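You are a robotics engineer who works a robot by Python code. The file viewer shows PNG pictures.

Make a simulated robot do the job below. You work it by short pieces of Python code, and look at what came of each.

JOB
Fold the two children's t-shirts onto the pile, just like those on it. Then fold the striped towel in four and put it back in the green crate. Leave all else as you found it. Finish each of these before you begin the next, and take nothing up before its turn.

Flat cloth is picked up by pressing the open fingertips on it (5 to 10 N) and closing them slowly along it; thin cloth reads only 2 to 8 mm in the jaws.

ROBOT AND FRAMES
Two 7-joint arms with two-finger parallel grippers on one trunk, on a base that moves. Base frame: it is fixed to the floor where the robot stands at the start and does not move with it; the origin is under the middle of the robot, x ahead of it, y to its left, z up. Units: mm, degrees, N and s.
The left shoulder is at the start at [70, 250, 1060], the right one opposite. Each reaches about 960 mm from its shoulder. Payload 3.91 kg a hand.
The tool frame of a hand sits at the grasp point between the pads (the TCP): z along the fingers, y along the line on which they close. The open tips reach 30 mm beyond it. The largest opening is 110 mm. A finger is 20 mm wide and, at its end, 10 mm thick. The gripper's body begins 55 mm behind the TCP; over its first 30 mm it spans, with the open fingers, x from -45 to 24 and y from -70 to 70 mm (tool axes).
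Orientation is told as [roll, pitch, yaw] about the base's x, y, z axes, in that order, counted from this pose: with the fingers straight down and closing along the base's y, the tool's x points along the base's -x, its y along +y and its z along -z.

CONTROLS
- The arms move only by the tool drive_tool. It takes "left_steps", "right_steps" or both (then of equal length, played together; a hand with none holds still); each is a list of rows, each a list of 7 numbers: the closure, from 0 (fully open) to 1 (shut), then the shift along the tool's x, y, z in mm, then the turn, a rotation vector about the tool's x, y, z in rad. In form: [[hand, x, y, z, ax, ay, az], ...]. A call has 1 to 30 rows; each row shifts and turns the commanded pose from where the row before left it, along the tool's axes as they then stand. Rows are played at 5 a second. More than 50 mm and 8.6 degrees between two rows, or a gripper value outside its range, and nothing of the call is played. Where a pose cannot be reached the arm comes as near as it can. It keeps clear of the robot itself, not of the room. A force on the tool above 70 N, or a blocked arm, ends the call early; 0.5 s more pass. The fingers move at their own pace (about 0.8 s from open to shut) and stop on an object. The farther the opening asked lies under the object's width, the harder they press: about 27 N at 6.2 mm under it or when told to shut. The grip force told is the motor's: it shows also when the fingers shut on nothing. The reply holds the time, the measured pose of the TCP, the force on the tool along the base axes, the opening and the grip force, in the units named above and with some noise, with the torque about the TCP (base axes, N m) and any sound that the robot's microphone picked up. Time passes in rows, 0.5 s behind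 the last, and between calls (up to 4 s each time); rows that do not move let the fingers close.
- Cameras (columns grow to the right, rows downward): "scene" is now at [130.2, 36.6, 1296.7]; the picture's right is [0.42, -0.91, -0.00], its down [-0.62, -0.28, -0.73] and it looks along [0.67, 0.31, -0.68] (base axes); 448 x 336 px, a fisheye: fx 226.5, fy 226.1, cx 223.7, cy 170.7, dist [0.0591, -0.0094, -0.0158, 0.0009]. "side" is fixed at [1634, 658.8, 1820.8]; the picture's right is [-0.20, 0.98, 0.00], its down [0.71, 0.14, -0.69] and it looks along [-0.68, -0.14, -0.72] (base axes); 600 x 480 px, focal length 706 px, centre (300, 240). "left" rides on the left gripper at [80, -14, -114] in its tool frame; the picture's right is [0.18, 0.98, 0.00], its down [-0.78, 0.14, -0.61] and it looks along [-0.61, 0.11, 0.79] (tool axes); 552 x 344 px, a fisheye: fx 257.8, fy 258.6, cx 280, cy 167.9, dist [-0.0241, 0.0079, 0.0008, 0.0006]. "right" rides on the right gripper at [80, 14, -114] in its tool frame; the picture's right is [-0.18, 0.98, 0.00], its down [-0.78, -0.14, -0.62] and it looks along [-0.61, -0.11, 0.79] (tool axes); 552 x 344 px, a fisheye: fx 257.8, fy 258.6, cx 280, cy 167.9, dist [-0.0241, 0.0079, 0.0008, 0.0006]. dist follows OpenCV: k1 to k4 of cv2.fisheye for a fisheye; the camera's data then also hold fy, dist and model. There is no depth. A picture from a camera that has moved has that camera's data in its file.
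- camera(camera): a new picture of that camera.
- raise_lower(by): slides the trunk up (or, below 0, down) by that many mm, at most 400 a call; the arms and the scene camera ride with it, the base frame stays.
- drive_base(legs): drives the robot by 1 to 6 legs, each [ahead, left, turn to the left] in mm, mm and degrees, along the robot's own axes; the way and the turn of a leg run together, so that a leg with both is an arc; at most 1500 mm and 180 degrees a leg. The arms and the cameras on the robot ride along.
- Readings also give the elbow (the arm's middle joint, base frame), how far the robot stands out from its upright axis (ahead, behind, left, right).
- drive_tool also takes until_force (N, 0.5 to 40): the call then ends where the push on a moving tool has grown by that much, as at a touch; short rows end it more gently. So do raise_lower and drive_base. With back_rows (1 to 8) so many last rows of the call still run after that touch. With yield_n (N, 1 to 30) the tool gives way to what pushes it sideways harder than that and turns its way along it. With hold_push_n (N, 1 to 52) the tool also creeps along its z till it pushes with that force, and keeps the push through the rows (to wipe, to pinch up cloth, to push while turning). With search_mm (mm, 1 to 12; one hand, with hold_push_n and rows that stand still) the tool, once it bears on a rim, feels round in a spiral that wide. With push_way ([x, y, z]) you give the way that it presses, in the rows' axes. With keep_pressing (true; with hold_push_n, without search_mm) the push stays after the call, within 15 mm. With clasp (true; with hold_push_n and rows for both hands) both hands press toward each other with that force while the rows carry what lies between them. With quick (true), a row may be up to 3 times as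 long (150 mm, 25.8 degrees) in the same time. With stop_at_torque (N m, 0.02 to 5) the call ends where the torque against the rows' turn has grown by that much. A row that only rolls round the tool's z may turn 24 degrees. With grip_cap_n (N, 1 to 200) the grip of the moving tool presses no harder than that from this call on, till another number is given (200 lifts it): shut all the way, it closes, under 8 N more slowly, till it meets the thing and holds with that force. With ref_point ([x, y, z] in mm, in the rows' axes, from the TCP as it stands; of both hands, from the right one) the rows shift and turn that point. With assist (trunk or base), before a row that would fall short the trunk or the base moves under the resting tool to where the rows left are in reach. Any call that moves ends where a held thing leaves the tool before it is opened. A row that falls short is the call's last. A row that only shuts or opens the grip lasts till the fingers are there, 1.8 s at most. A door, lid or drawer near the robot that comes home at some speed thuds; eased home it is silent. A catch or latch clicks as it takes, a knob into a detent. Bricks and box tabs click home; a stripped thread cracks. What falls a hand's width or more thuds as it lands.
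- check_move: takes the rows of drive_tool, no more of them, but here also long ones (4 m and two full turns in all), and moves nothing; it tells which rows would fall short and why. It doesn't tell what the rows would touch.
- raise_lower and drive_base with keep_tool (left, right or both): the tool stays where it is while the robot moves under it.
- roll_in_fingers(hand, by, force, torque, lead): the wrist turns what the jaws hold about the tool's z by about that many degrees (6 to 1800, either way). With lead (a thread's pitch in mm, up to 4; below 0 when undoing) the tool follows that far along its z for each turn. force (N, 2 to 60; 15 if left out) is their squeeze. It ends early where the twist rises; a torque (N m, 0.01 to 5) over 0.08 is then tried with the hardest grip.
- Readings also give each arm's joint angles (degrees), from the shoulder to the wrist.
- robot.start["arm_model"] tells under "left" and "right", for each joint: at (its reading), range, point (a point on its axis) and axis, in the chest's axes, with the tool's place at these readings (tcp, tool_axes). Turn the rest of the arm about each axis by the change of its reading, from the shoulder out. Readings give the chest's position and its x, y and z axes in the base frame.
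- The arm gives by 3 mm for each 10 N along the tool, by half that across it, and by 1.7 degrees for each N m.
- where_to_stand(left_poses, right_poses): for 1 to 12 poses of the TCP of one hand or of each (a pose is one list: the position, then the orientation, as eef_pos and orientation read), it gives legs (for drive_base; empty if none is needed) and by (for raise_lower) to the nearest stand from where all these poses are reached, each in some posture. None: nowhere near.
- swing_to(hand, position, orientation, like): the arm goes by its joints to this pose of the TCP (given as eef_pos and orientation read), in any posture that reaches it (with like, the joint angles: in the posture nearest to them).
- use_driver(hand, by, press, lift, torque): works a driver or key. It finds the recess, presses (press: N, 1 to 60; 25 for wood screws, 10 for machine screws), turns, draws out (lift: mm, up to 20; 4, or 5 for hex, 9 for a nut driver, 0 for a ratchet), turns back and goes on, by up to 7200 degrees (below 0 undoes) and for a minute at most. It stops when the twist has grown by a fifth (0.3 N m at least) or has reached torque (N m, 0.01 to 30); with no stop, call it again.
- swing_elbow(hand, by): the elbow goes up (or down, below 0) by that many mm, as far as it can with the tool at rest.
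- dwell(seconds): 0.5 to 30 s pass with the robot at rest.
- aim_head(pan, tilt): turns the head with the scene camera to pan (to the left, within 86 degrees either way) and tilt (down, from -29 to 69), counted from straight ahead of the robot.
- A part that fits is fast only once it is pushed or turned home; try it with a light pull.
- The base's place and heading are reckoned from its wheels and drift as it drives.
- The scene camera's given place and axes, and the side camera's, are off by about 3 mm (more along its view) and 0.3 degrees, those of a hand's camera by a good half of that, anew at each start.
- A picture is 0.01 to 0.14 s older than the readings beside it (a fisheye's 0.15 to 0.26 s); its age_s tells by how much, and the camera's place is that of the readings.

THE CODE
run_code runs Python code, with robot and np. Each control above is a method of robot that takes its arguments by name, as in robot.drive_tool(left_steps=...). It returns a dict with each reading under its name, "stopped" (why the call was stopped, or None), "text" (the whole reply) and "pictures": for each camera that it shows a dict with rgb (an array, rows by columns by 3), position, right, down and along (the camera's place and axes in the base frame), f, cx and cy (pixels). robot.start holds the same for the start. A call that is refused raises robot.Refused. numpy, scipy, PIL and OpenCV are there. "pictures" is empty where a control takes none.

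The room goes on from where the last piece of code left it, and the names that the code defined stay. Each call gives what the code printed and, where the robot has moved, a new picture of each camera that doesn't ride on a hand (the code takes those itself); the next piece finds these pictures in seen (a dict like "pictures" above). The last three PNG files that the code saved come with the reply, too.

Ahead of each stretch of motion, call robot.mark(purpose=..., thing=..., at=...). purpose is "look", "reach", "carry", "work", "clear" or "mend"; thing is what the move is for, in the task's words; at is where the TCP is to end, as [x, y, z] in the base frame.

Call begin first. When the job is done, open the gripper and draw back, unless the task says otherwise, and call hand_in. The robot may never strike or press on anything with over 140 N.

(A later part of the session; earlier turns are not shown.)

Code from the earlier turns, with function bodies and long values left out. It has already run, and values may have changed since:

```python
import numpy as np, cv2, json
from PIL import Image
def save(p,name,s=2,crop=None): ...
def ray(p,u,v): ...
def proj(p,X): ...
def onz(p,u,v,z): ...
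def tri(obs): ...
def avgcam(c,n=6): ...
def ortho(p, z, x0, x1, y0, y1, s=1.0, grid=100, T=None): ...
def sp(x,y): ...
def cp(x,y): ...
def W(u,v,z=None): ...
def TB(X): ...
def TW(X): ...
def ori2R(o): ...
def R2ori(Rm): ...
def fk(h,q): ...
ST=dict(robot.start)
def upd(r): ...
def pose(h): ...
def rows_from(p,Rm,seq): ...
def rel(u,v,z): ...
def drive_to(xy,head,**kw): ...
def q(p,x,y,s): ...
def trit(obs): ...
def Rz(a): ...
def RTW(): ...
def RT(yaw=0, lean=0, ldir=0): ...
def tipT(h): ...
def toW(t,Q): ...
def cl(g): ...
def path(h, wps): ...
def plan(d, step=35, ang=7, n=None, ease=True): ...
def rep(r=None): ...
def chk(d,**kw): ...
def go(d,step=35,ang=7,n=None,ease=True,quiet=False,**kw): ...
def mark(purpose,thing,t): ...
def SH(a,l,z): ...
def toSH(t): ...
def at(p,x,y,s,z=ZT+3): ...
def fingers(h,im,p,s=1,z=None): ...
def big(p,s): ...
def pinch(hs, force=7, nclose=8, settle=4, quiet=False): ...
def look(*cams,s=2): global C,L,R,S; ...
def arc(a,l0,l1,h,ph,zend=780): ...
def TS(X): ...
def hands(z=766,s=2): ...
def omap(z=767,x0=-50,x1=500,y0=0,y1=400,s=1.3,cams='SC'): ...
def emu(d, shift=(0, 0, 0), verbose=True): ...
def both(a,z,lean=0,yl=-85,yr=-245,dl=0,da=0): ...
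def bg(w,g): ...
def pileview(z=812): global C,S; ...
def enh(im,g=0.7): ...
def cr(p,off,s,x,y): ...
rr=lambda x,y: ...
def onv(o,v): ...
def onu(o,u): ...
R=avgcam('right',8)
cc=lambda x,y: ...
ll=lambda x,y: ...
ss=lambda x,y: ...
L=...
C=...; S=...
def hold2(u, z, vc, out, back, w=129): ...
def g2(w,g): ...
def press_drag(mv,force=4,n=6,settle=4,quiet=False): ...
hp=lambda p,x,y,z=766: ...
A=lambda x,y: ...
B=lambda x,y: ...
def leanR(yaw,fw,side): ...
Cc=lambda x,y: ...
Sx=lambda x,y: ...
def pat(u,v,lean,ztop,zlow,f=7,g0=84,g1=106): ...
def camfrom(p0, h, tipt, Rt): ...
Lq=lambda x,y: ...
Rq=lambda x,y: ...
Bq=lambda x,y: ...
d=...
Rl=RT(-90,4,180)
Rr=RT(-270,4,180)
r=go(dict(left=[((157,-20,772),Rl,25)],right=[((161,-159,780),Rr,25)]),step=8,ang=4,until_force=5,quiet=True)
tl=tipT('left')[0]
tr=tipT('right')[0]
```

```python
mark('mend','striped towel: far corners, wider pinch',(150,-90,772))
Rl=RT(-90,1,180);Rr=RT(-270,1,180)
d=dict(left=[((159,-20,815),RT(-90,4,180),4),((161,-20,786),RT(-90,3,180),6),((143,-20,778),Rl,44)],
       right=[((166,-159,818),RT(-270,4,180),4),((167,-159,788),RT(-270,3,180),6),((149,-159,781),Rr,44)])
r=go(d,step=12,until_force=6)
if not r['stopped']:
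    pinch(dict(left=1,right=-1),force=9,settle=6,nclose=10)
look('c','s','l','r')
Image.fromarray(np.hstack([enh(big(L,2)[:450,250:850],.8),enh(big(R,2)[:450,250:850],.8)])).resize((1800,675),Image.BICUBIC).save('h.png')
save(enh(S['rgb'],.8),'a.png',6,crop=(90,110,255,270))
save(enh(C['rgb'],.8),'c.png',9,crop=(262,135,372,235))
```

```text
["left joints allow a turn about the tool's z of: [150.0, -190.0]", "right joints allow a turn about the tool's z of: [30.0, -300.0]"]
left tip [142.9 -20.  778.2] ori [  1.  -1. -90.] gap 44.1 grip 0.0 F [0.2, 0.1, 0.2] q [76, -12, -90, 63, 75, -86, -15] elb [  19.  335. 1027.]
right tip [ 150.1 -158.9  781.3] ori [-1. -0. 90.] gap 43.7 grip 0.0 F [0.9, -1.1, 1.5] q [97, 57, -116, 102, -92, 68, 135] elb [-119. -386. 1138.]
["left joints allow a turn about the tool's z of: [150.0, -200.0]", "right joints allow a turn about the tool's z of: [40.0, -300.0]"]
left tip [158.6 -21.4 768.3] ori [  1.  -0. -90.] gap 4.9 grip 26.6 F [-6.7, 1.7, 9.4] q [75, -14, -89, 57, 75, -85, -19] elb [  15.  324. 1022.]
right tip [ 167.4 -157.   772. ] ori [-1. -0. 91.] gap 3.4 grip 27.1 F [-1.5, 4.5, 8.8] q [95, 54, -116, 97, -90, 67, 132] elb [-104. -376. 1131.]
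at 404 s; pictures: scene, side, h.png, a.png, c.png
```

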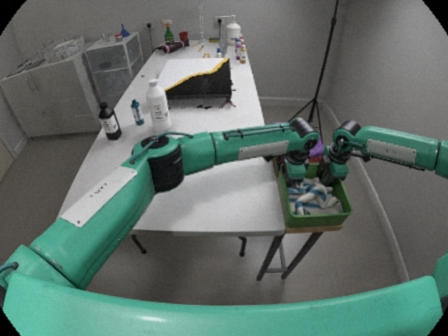

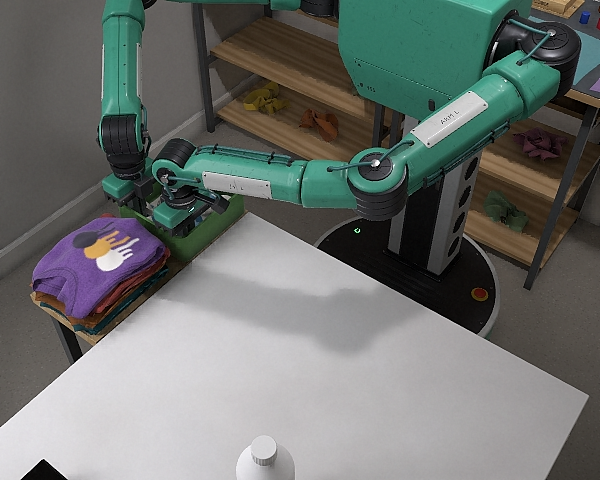

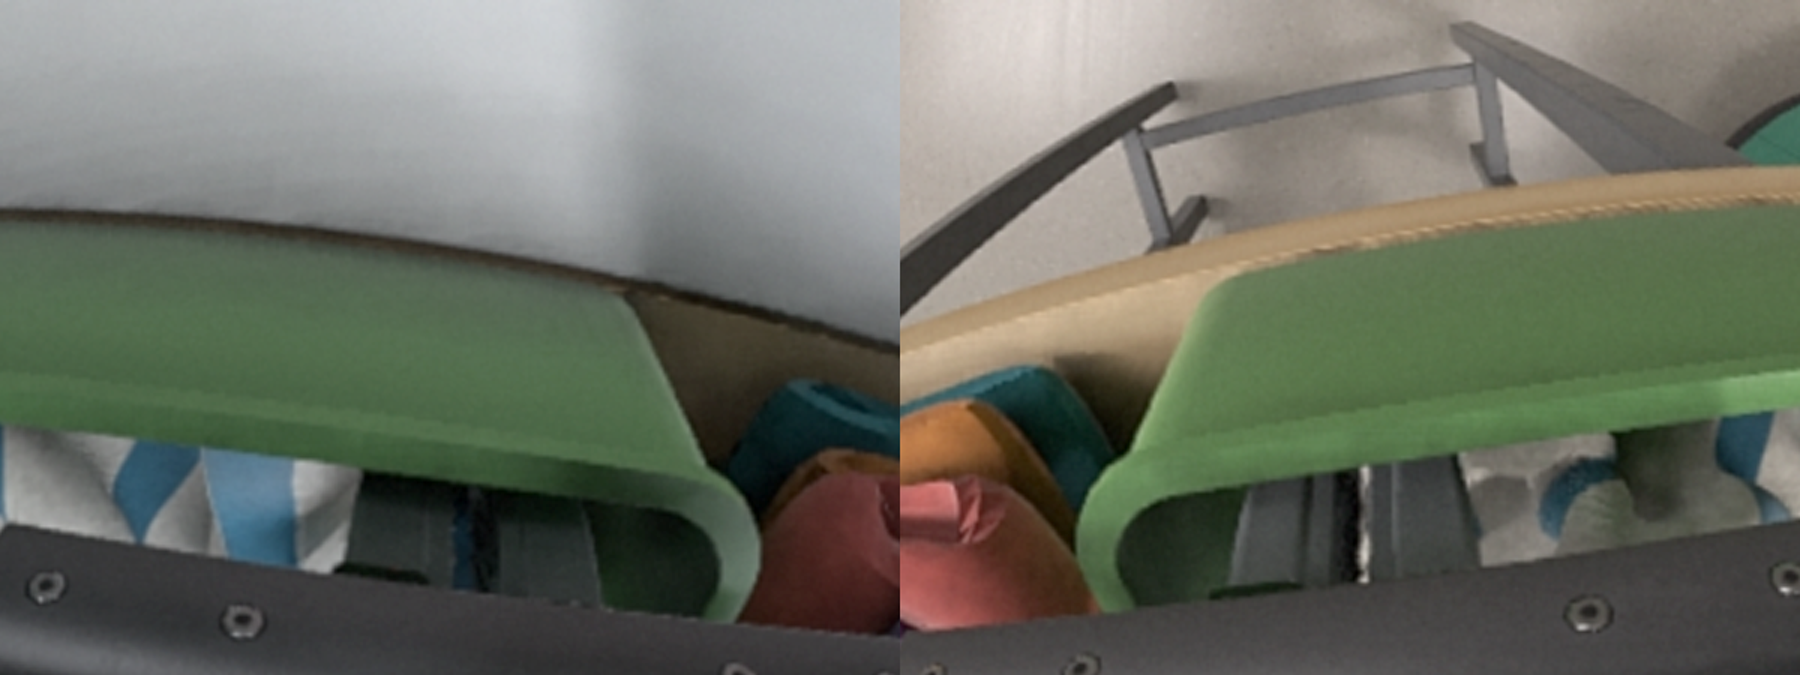

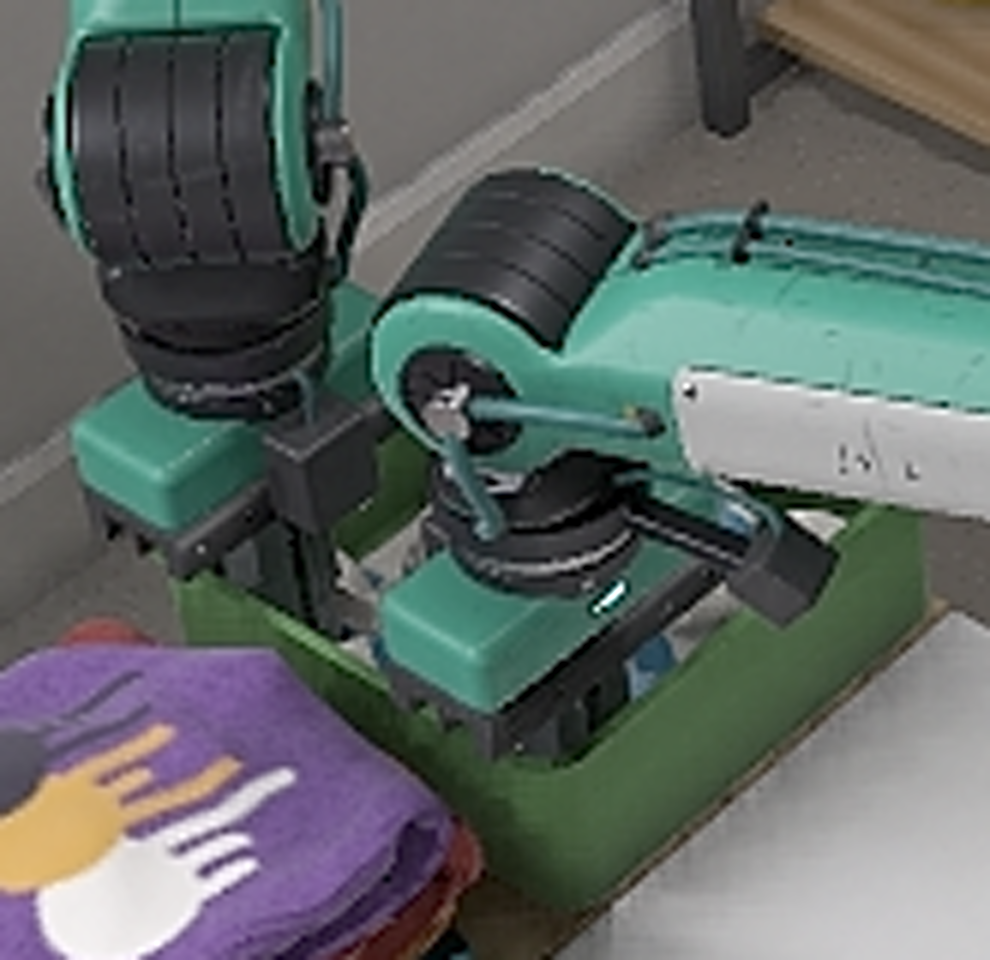

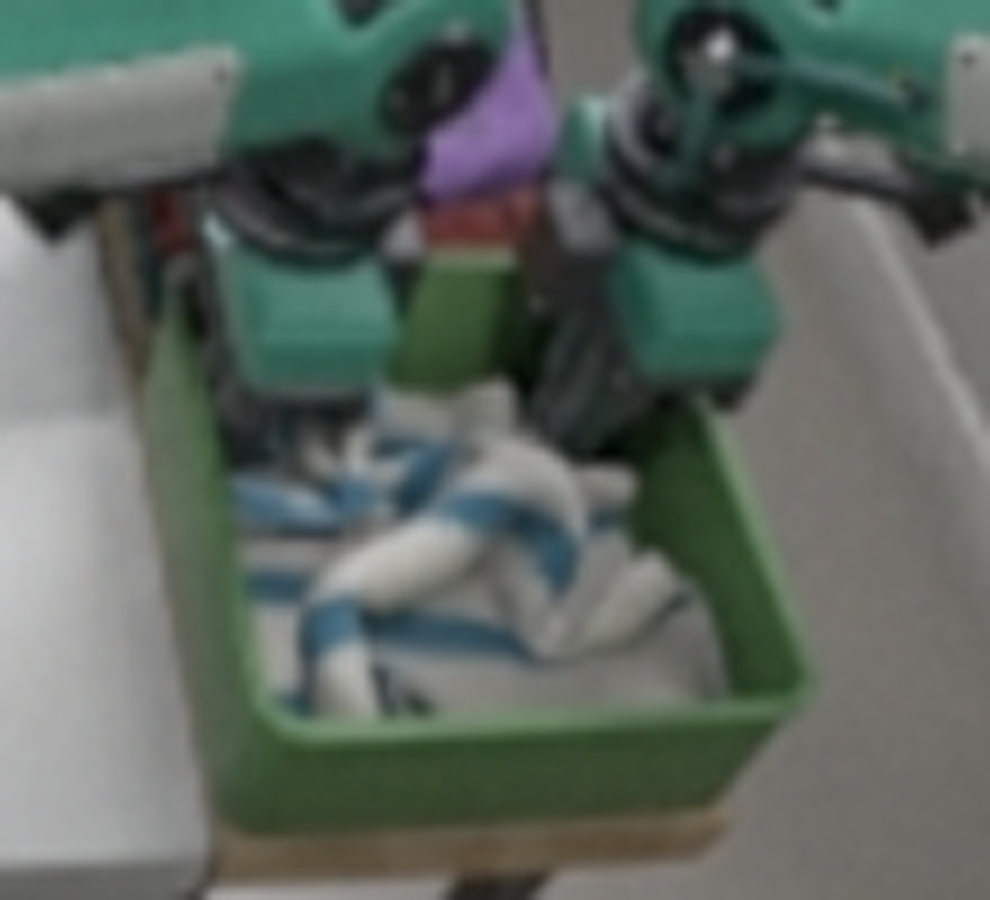

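```python
mark('carry','striped towel: lift it out of the crate',(110,-88,1010))
Rl=RT(-90,3,150);Rr=RT(-270,3,210)
d=dict(left=[((154,-21,795),RT(-90,2,180),0),((140,-18,850),Rl,0),((120,-4,930),Rl,0),((105,4,1010),Rl,0)],
       right=[((162,-158,798),RT(-270,2,180),0),((146,-162,853),Rr,0),((125,-176,933),Rr,0),((110,-182,1013),Rr,0)])
if chk(d,step=24): go(d,step=24)
look('c','s','l','r')
Image.fromarray(np.hstack([enh(big(L,2)[:450,250:850],.8),enh(big(R,2)[:450,250:850],.8)])).resize((1800,675),Image.BICUBIC).save('h.png')
save(enh(S['rgb'],.8),'a.png',5,crop=(70,50,275,270))
save(enh(C['rgb'],.8),'c.png',7,crop=(252,85,392,235))
```

```text
13 rows: every row is in reach
["left joints allow a turn about the tool's z of: [160.0, -180.0]", "right joints allow a turn about the tool's z of: [40.0, -300.0]"]
left tip [ 105.8    4.1 1006.6] ori [  3.  -1. -90.] gap 4.9 grip 27.4 F [0.0, 0.2, 0.0] q [95, -7, -79, 77, 90, -99, -6] elb [  36.  371. 1158.]
right tip [ 109.9 -181.3 1009. ] ori [-2. -1. 90.] gap 2.7 grip 27.1 F [-0.2, -0.5, 0.1] q [118, 66, -107, 109, -78, 92, 133] elb [-188. -418. 1198.]
at 409 s; pictures: scene, side, h.png, a.png, c.png
```

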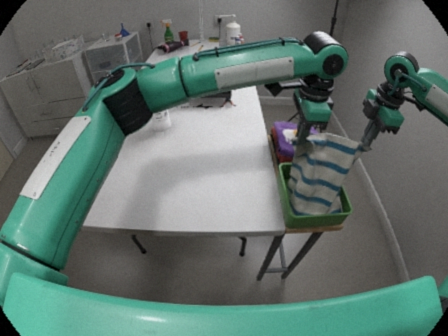

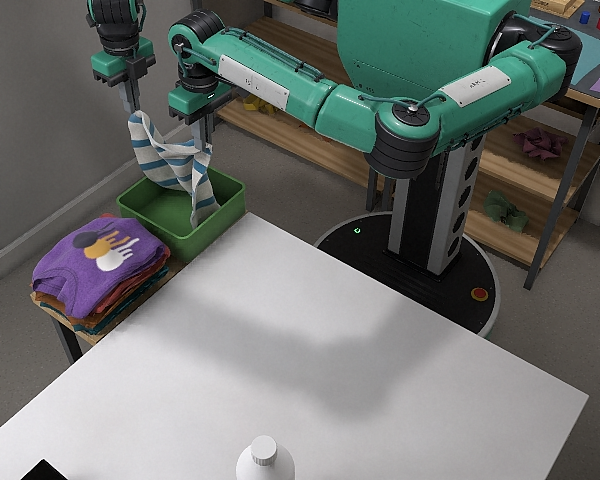

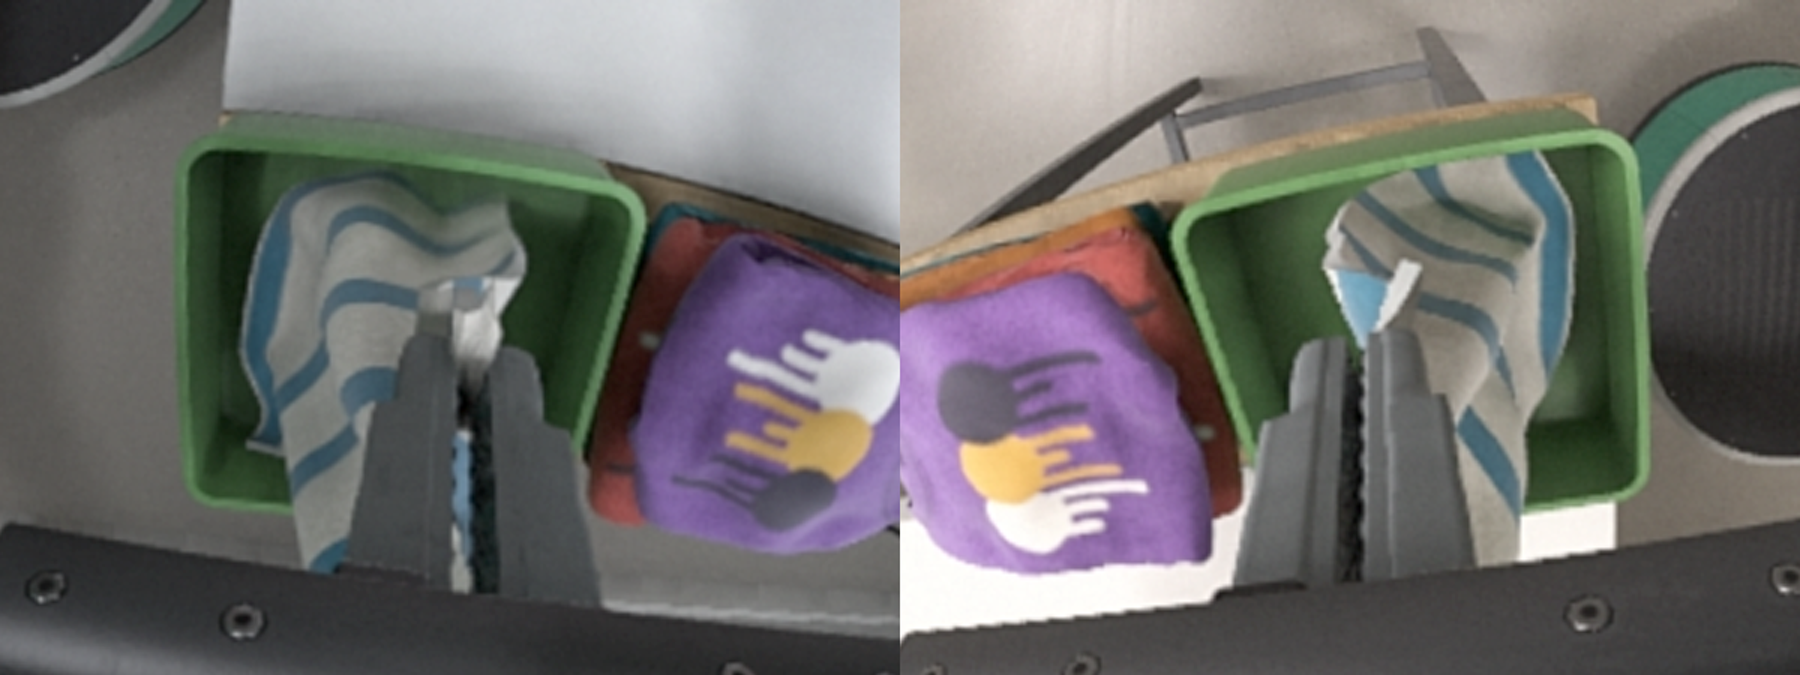

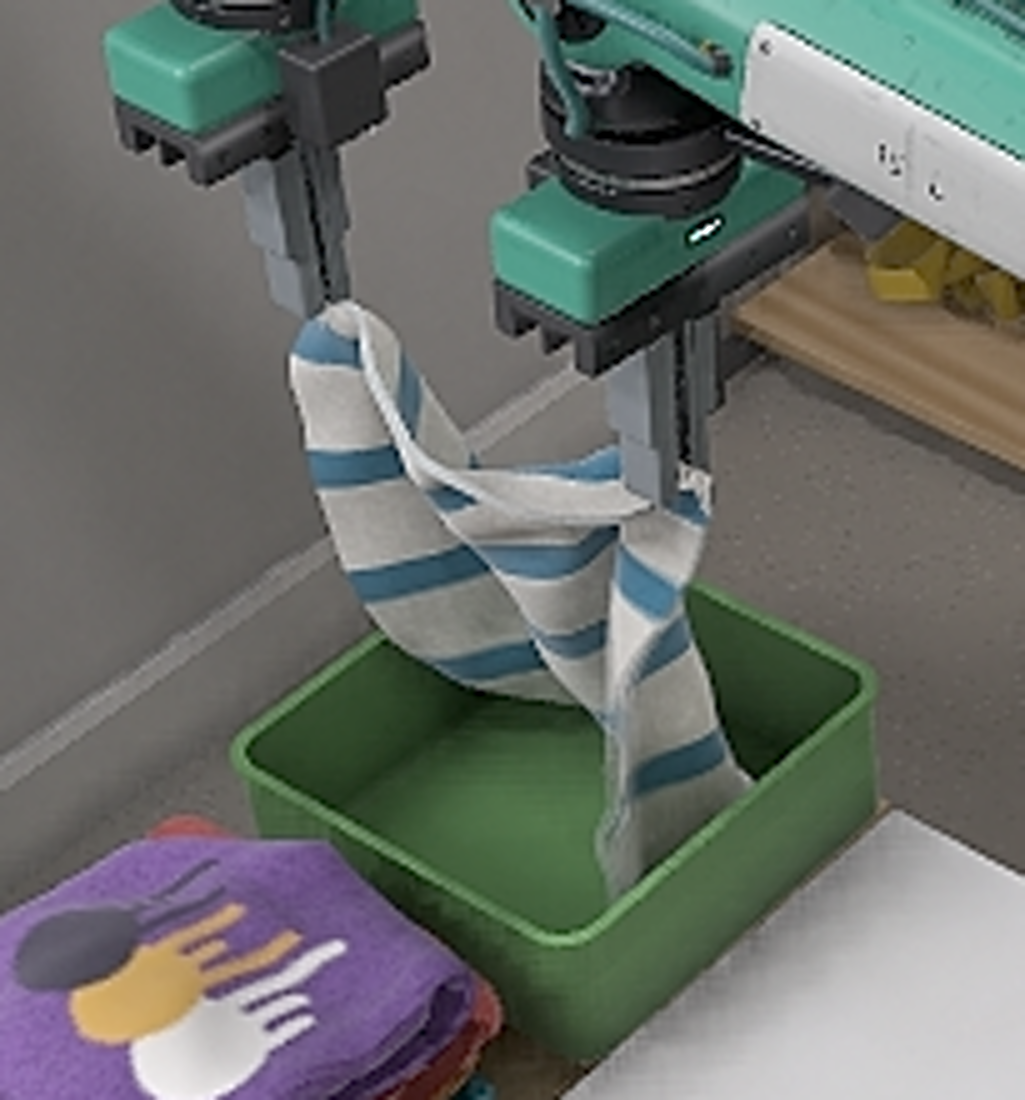

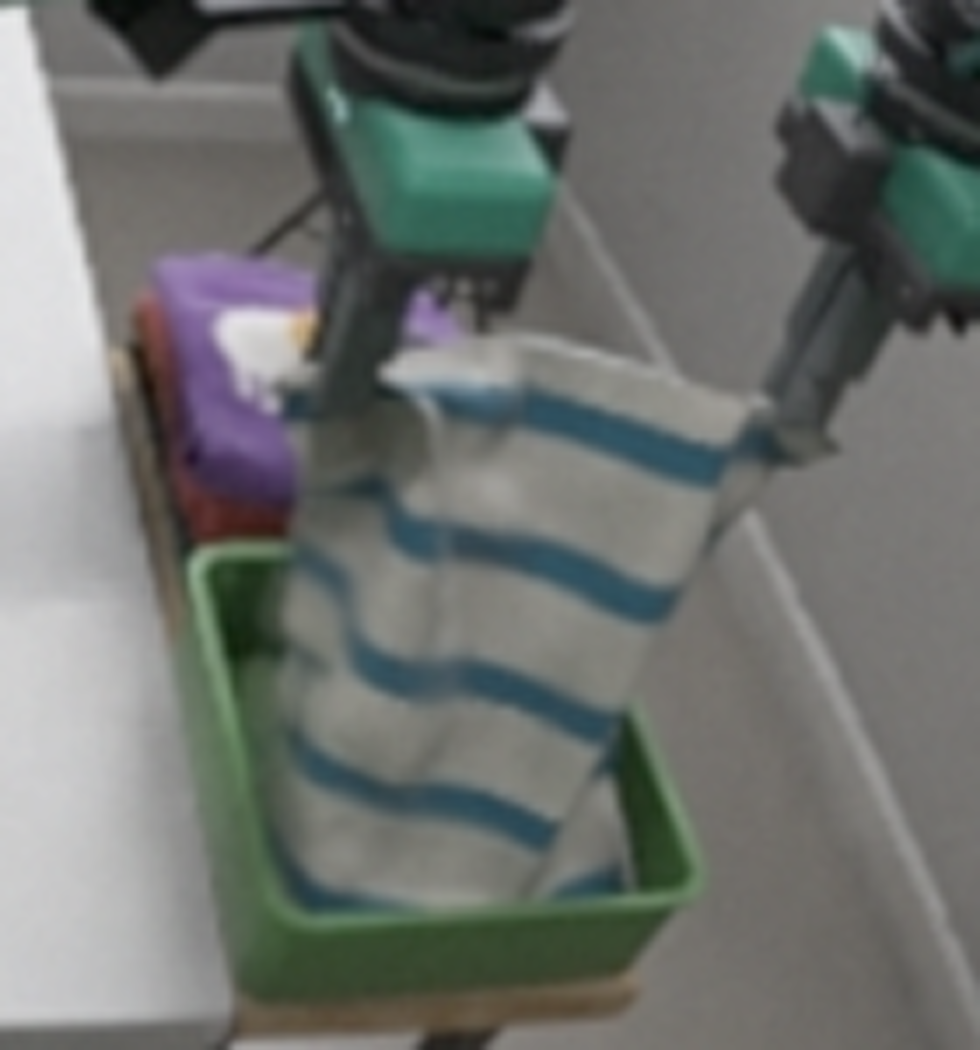

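```python
mark('carry','striped towel to the table',(300,185,1040))
def two(u,v,z,w,f=0,s=3): return ((u-4,v+w/2,z-2),leanR(-90,f,s),0),((u,v-w/2,z),leanR(-270,f,-s),0)
def dd(pts): 
    P=[two(*p) for p in pts]; return dict(left=[p[0] for p in P],right=[p[1] for p in P])
d=dd([(108,-80,1080,200,-4),(135,-10,1100,208,-5),(230,120,1085,212,-8),(310,185,1040,214,-12)])
if chk(d,step=30): go(d,step=30)
look('c','s','l','r')
Image.fromarray(np.hstack([enh(big(L,2)[:450,250:850],.8),enh(big(R,2)[:450,250:850],.8)])).resize((1800,675),Image.BICUBIC).save('h.png')
save(enh(S['rgb'],.8),'a.png',4,crop=(80,150,360,430))
save(enh(C['rgb'],.8),'c.png',7,crop=(135,60,285,200))
```

```text
17 rows: every row is in reach
["left joints allow a turn about the tool's z of: [130.0, -210.0]", "right joints allow a turn about the tool's z of: [30.0, -310.0]"]
left tip [ 307.9  291.5 1037.2] ori [ 12.  -3. -91.] gap 4.6 grip 27.2 F [-0.2, -0.2, 0.0] q [98, 22, -83, 73, 87, -92, -40] elb [  15.  574. 1177.]
right tip [ 310.7   78.7 1041. ] ori [-12.  -3.  90.] gap 2.3 grip 26.9 F [-0.1, 0.0, 0.2] q [110, 23, -103, 73, -78, 81, 139] elb [ 1.000e+00 -2.000e+02  1.246e+03]
at 416 s; pictures: scene, side, h.png, a.png, c.png
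```

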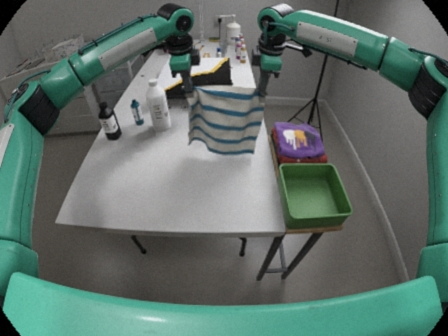

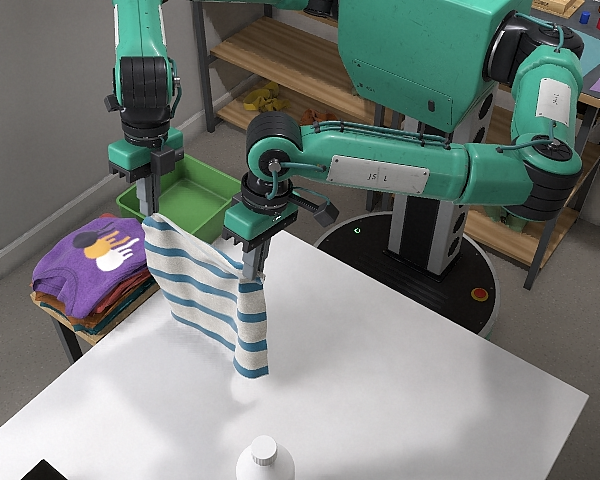

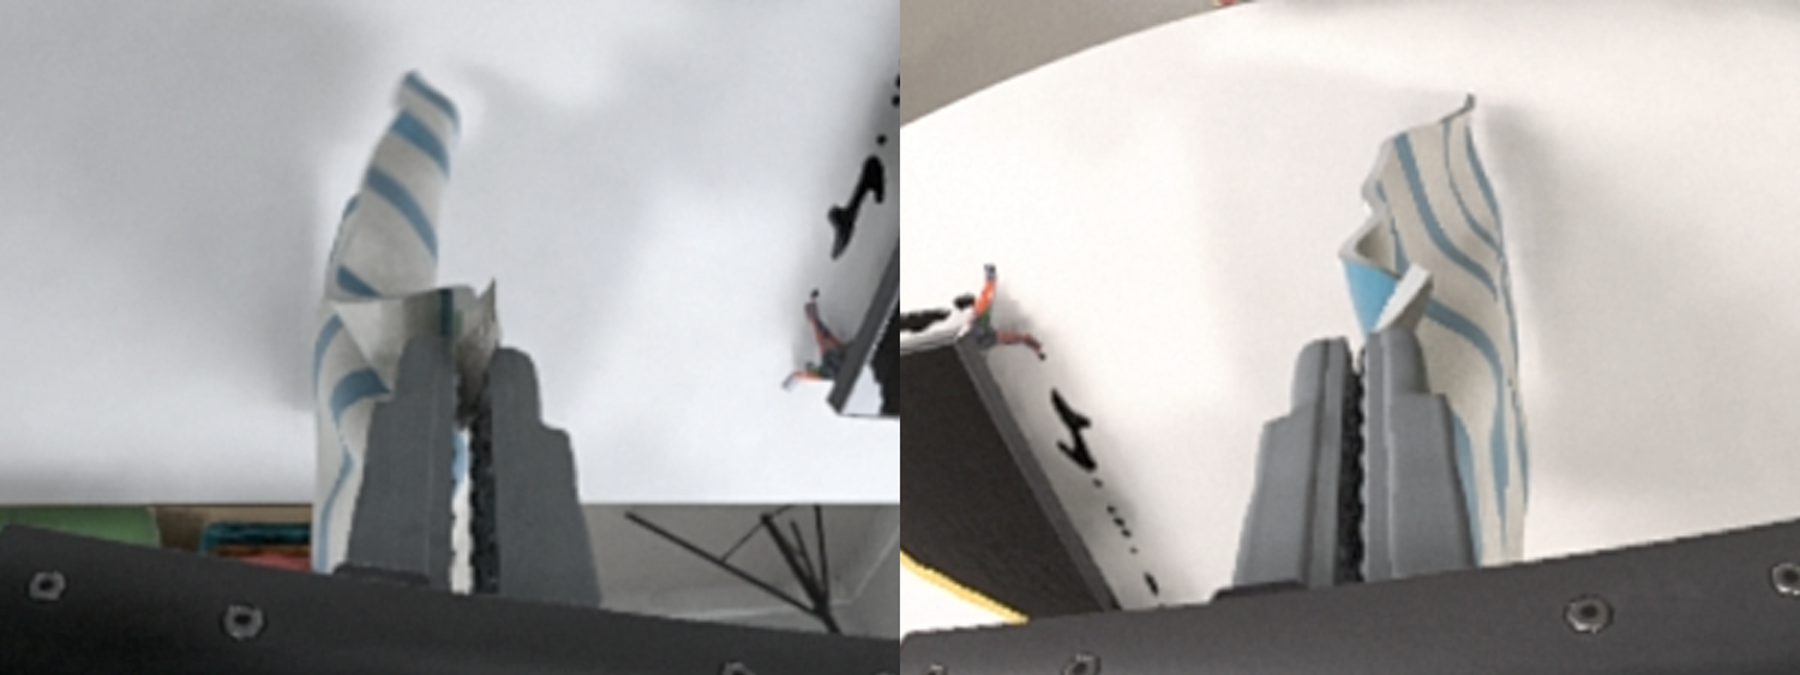

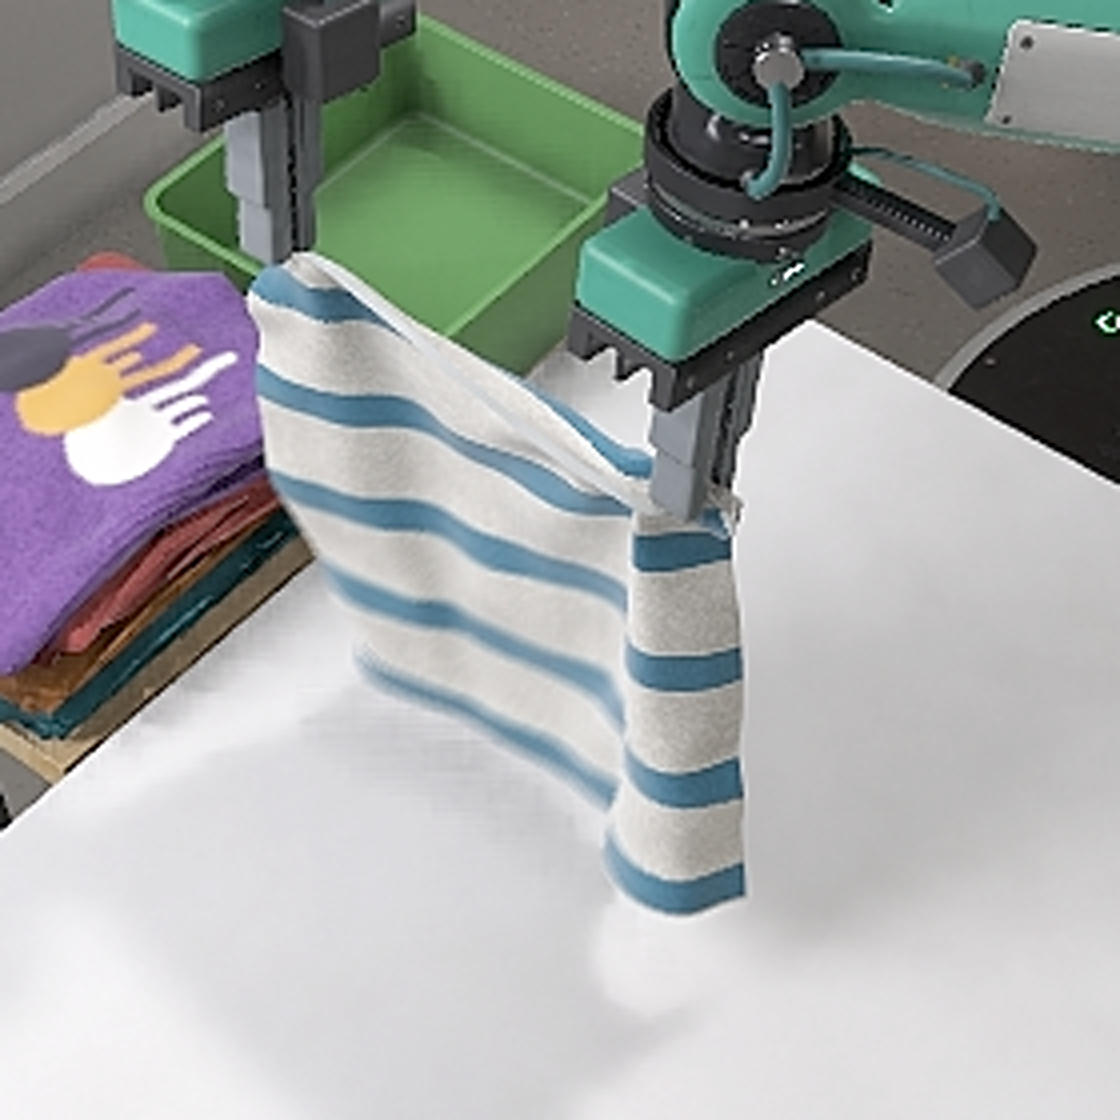

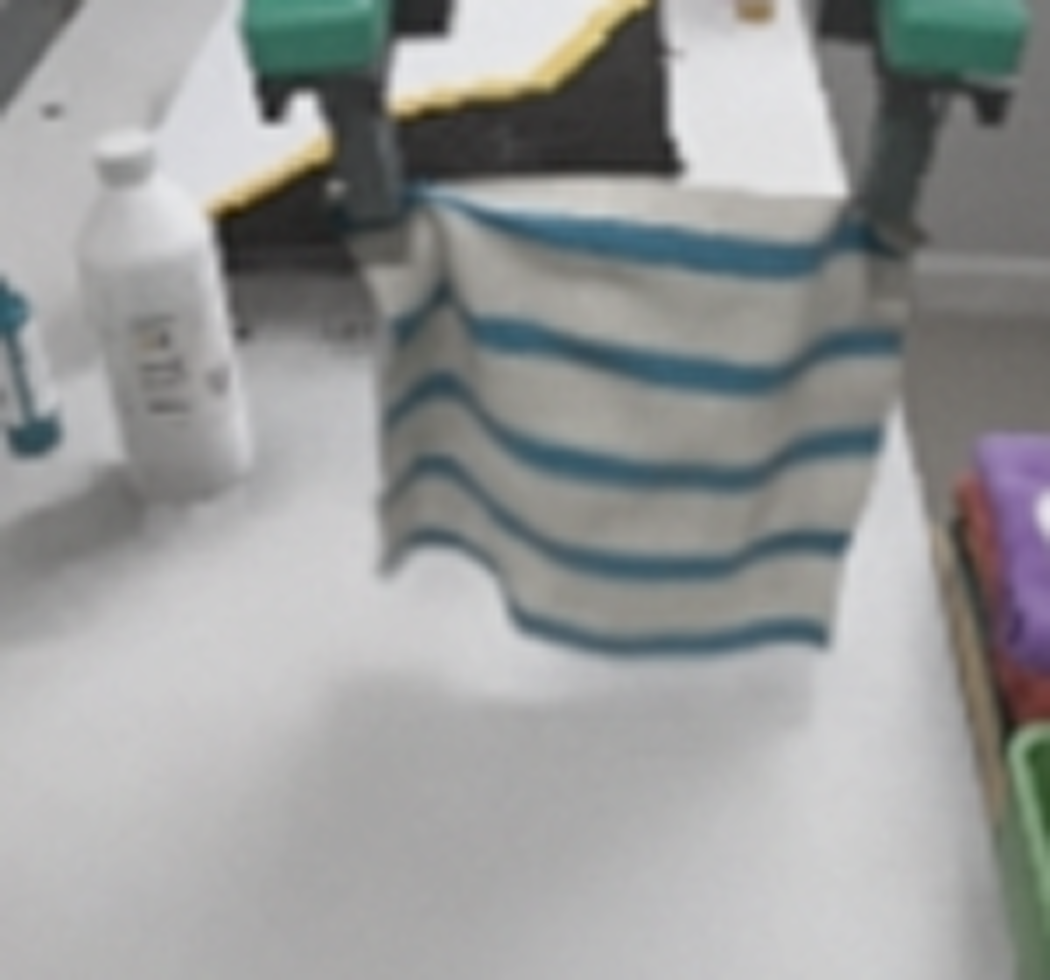

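```python
Aq=lambda x,y:cr(S,(80,150),4,x,y);Cq=lambda x,y:cr(C,(135,60),7,x,y)
Lh=lambda x,y:cr(L,(125,0),3,x,y);Rh=lambda x,y:cr(R,(125,0),3,x-900,y)
print('BL',trit([Aq(745,897),Cq(384,577),Lh(405,75)]))
print('BR',trit([Aq(355,668),Cq(827,648),Rh(1470,97)]))
print('flute bottom',trit([Aq(670,915),Cq(440,545)]))
print('left edge stripe 2,3,4',trit([Aq(742,660),Cq(392,335)]),trit([Aq(742,770),Cq(387,415)]))
print('right edge stripe',trit([Aq(257,375),Cq(900,342)]),trit([Aq(270,478),Cq(880,437)]),trit([Aq(322,572),Cq(845,542)]))
print('top edge mid',trit([Aq(470,380),Cq(650,180)]))
```

```text
BL (array([322.4, 316. , 815.2]), [[0.9, -0.5], [-0.2, 0.4], [1.6, 1.2]])
BR (array([313.6,  77.9, 774.7]), [[2.3, 0.2], [1.8, 0.3], [-2.3, 2.5]])
flute bottom (array([349.7, 291.9, 813.7]), [[-1.9, -0.8], [-0.8, 0.4]])
left edge stripe 2,3,4 (array([315.6, 303.6, 963.2]), [[-5.1, -2.2], [-2.5, 1.1]]) (array([327.6, 311.7, 911. ]), [[-4.6, -1.8], [-2.1, 1.0]])
right edge stripe (array([320.8,  63.3, 965.2]), [[2.4, 1.8], [1.3, -0.9]]) (array([327. ,  65.3, 907.4]), [[2.6, 1.8], [1.4, -0.9]]) (array([320.1,  77.4, 846.9]), [[2.4, 1.5], [1.2, -0.7]])
top edge mid (array([ 317.1,  183. , 1041.3]), [[-1.3, -0.9], [-0.7, 0.4]])
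at 416 s; pictures: none, as the robot has not moved
```

```python
mark('work','striped towel: lay it flat',(30,185,795))
PR=[(285,1026,-13),(236,972,-15),(166,902,-18),(92,836,-20),(15,796,-20)]
PL=[(288,1000,-13),(254,946,-15),(192,884,-18),(123,826,-20),(48,791,-20)]
d=dict(left=[((u,291,z),leanR(-90,f,3),0) for u,z,f in PL],right=[((u,79,z),leanR(-270,f,-3),0) for u,z,f in PR])
if chk(d,step=26): go(d,step=26)
look('c','s','l','r')
Image.fromarray(np.hstack([enh(big(L,2)[:450,150:950],1.1),enh(big(R,2)[:450,150:950],1.1)])).save('h.png')
omap(z=767,x0=-50,x1=400,y0=-20,y1=400,s=1.9,cams='SC')
save(enh(S['rgb'],1.1),'a.png',4,crop=(140,170,420,400))
```

```text
18 rows: every row is in reach
["left joints allow a turn about the tool's z of: [210.0, -210.0]", "right joints allow a turn about the tool's z of: [20.0, -360.0]"]
left tip [ 47.8 290.5 790.3] ori [ 20.  -3. -90.] gap 4.6 grip 27.0 F [-0.6, -1.1, 0.7] q [78, 38, -99, 128, 52, -81, 5] elb [ -39.  669. 1048.]
right tip [ 15.5  77.6 795.9] ori [-20.  -3.  91.] gap 2.3 grip 27.4 F [1.0, 0.5, 0.5] q [50, 38, -71, 134, -138, 101, 172] elb [ -98. -291.  914.]
at 420 s; pictures: scene, side, h.png, o.png, a.png
```

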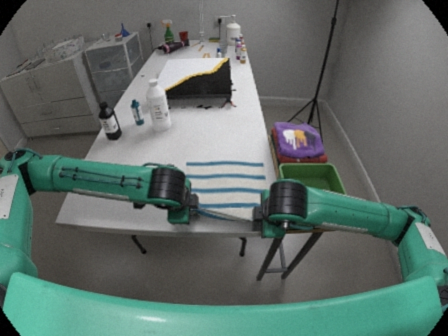

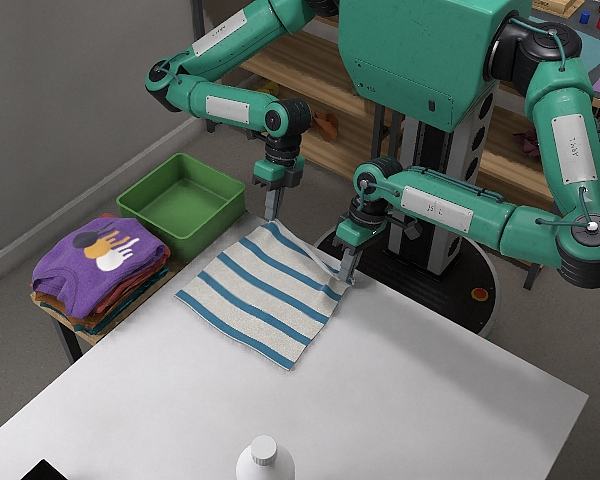

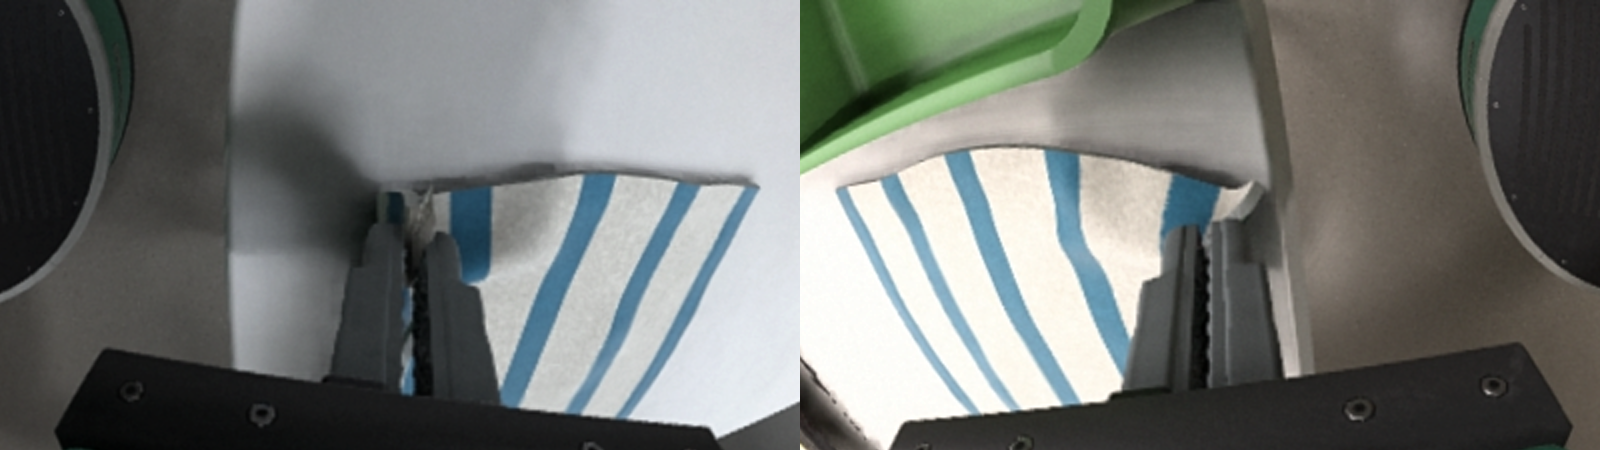

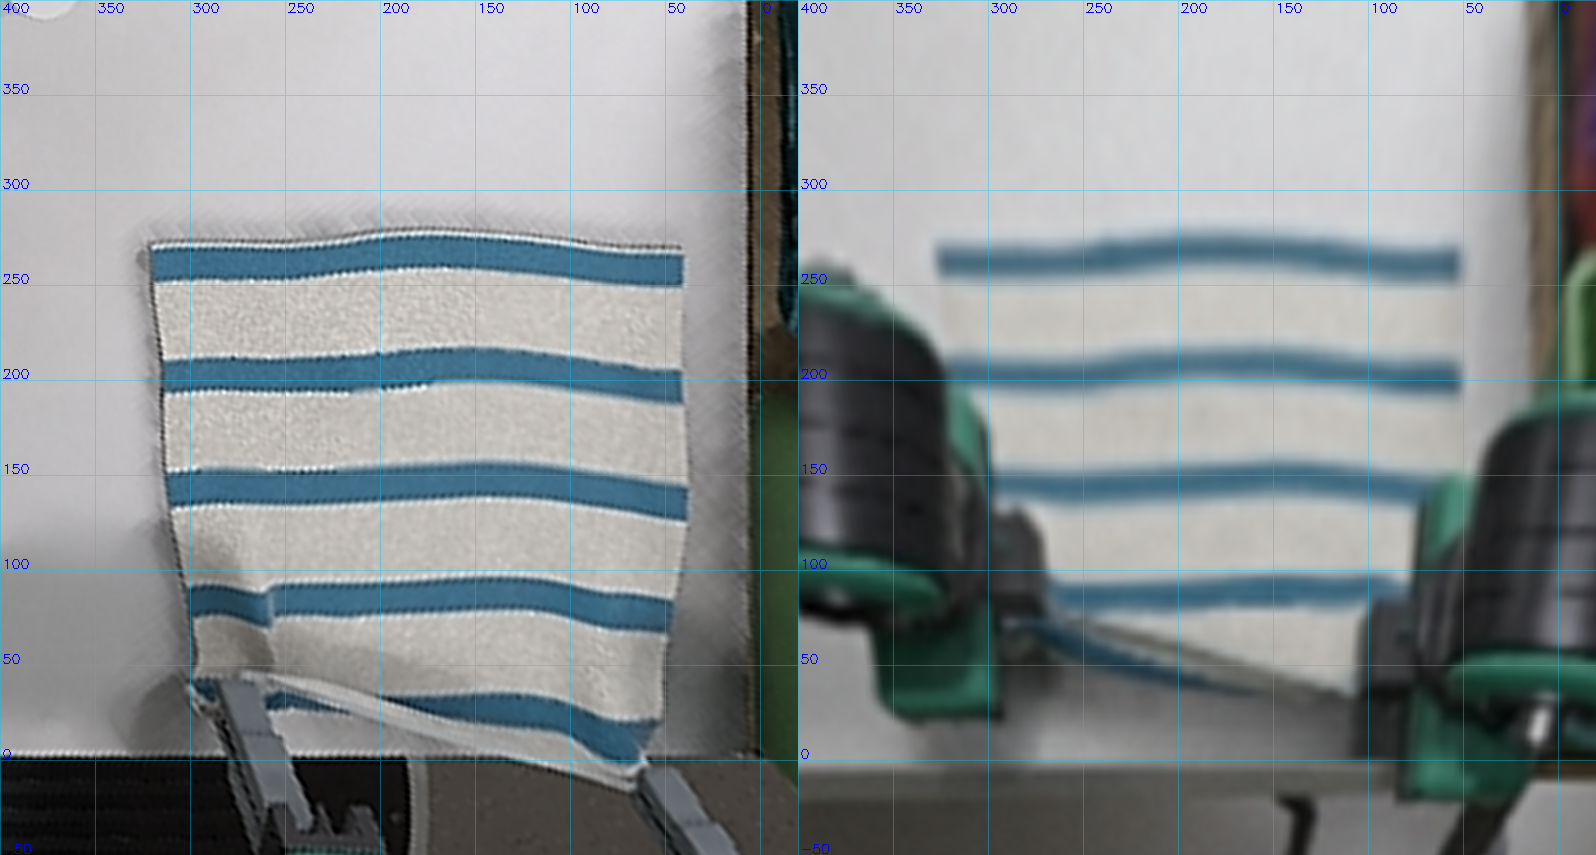

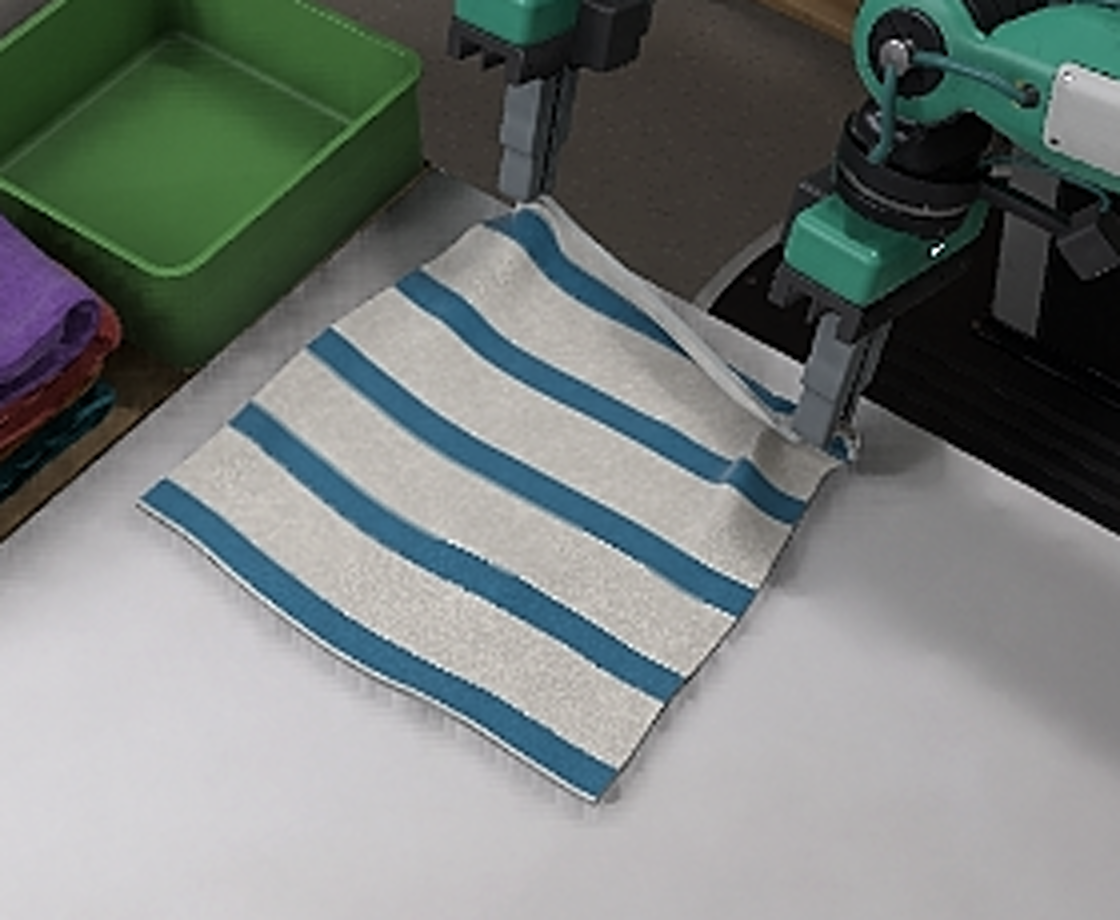

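```python
mark('work','striped towel: first fold',(245,185,785))
PR=[(27,832,-15),(62,874,-7),(125,890,4),(190,872,14),(236,830,22),(260,788,27)]
PL=[(56,812,-15),(82,841,-7),(129,854,4),(176,843,14),(206,817,22),(224,786,27)]
d=dict(left=[((u,291,z),leanR(-90,f,3),0) for u,z,f in PL],right=[((u,80,z),leanR(-270,f,-3),0) for u,z,f in PR])
if chk(d,step=22,ang=5): go(d,step=22,ang=5)
look('c','s','l','r')
Image.fromarray(np.hstack([enh(big(L,2)[:450,150:950],1.1),enh(big(R,2)[:450,150:950],1.1)])).save('h.png')
omap(z=769,x0=-50,x1=400,y0=-20,y1=400,s=1.9,cams='SC')
Image.fromarray(np.hstack([ortho(L,768,100,330,200,380,3.5,50,TS),ortho(R,768,100,330,0,180,3.5,50,TS)])).save('a.png')
```

```text
19 rows: every row is in reach
["left joints allow a turn about the tool's z of: [120.0, -230.0]", "right joints allow a turn about the tool's z of: [50.0, -290.0]"]
left tip [224.7 291.6 787.6] ori [-27.  -3. -89.] gap 4.6 grip 27.4 F [-0.3, 0.4, -0.3] q [79, 15, -89, 56, 101, -100, -49] elb [  26.  525. 1043.]
right tip [259.9  79.9 787.6] ori [27. -2. 89.] gap 2.3 grip 27.2 F [-0.1, -0.2, 0.3] q [76, 10, -80, 42, -88, 106, 124] elb [  32. -111. 1027.]
at 424 s; pictures: scene, side, h.png, o.png, a.png
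```

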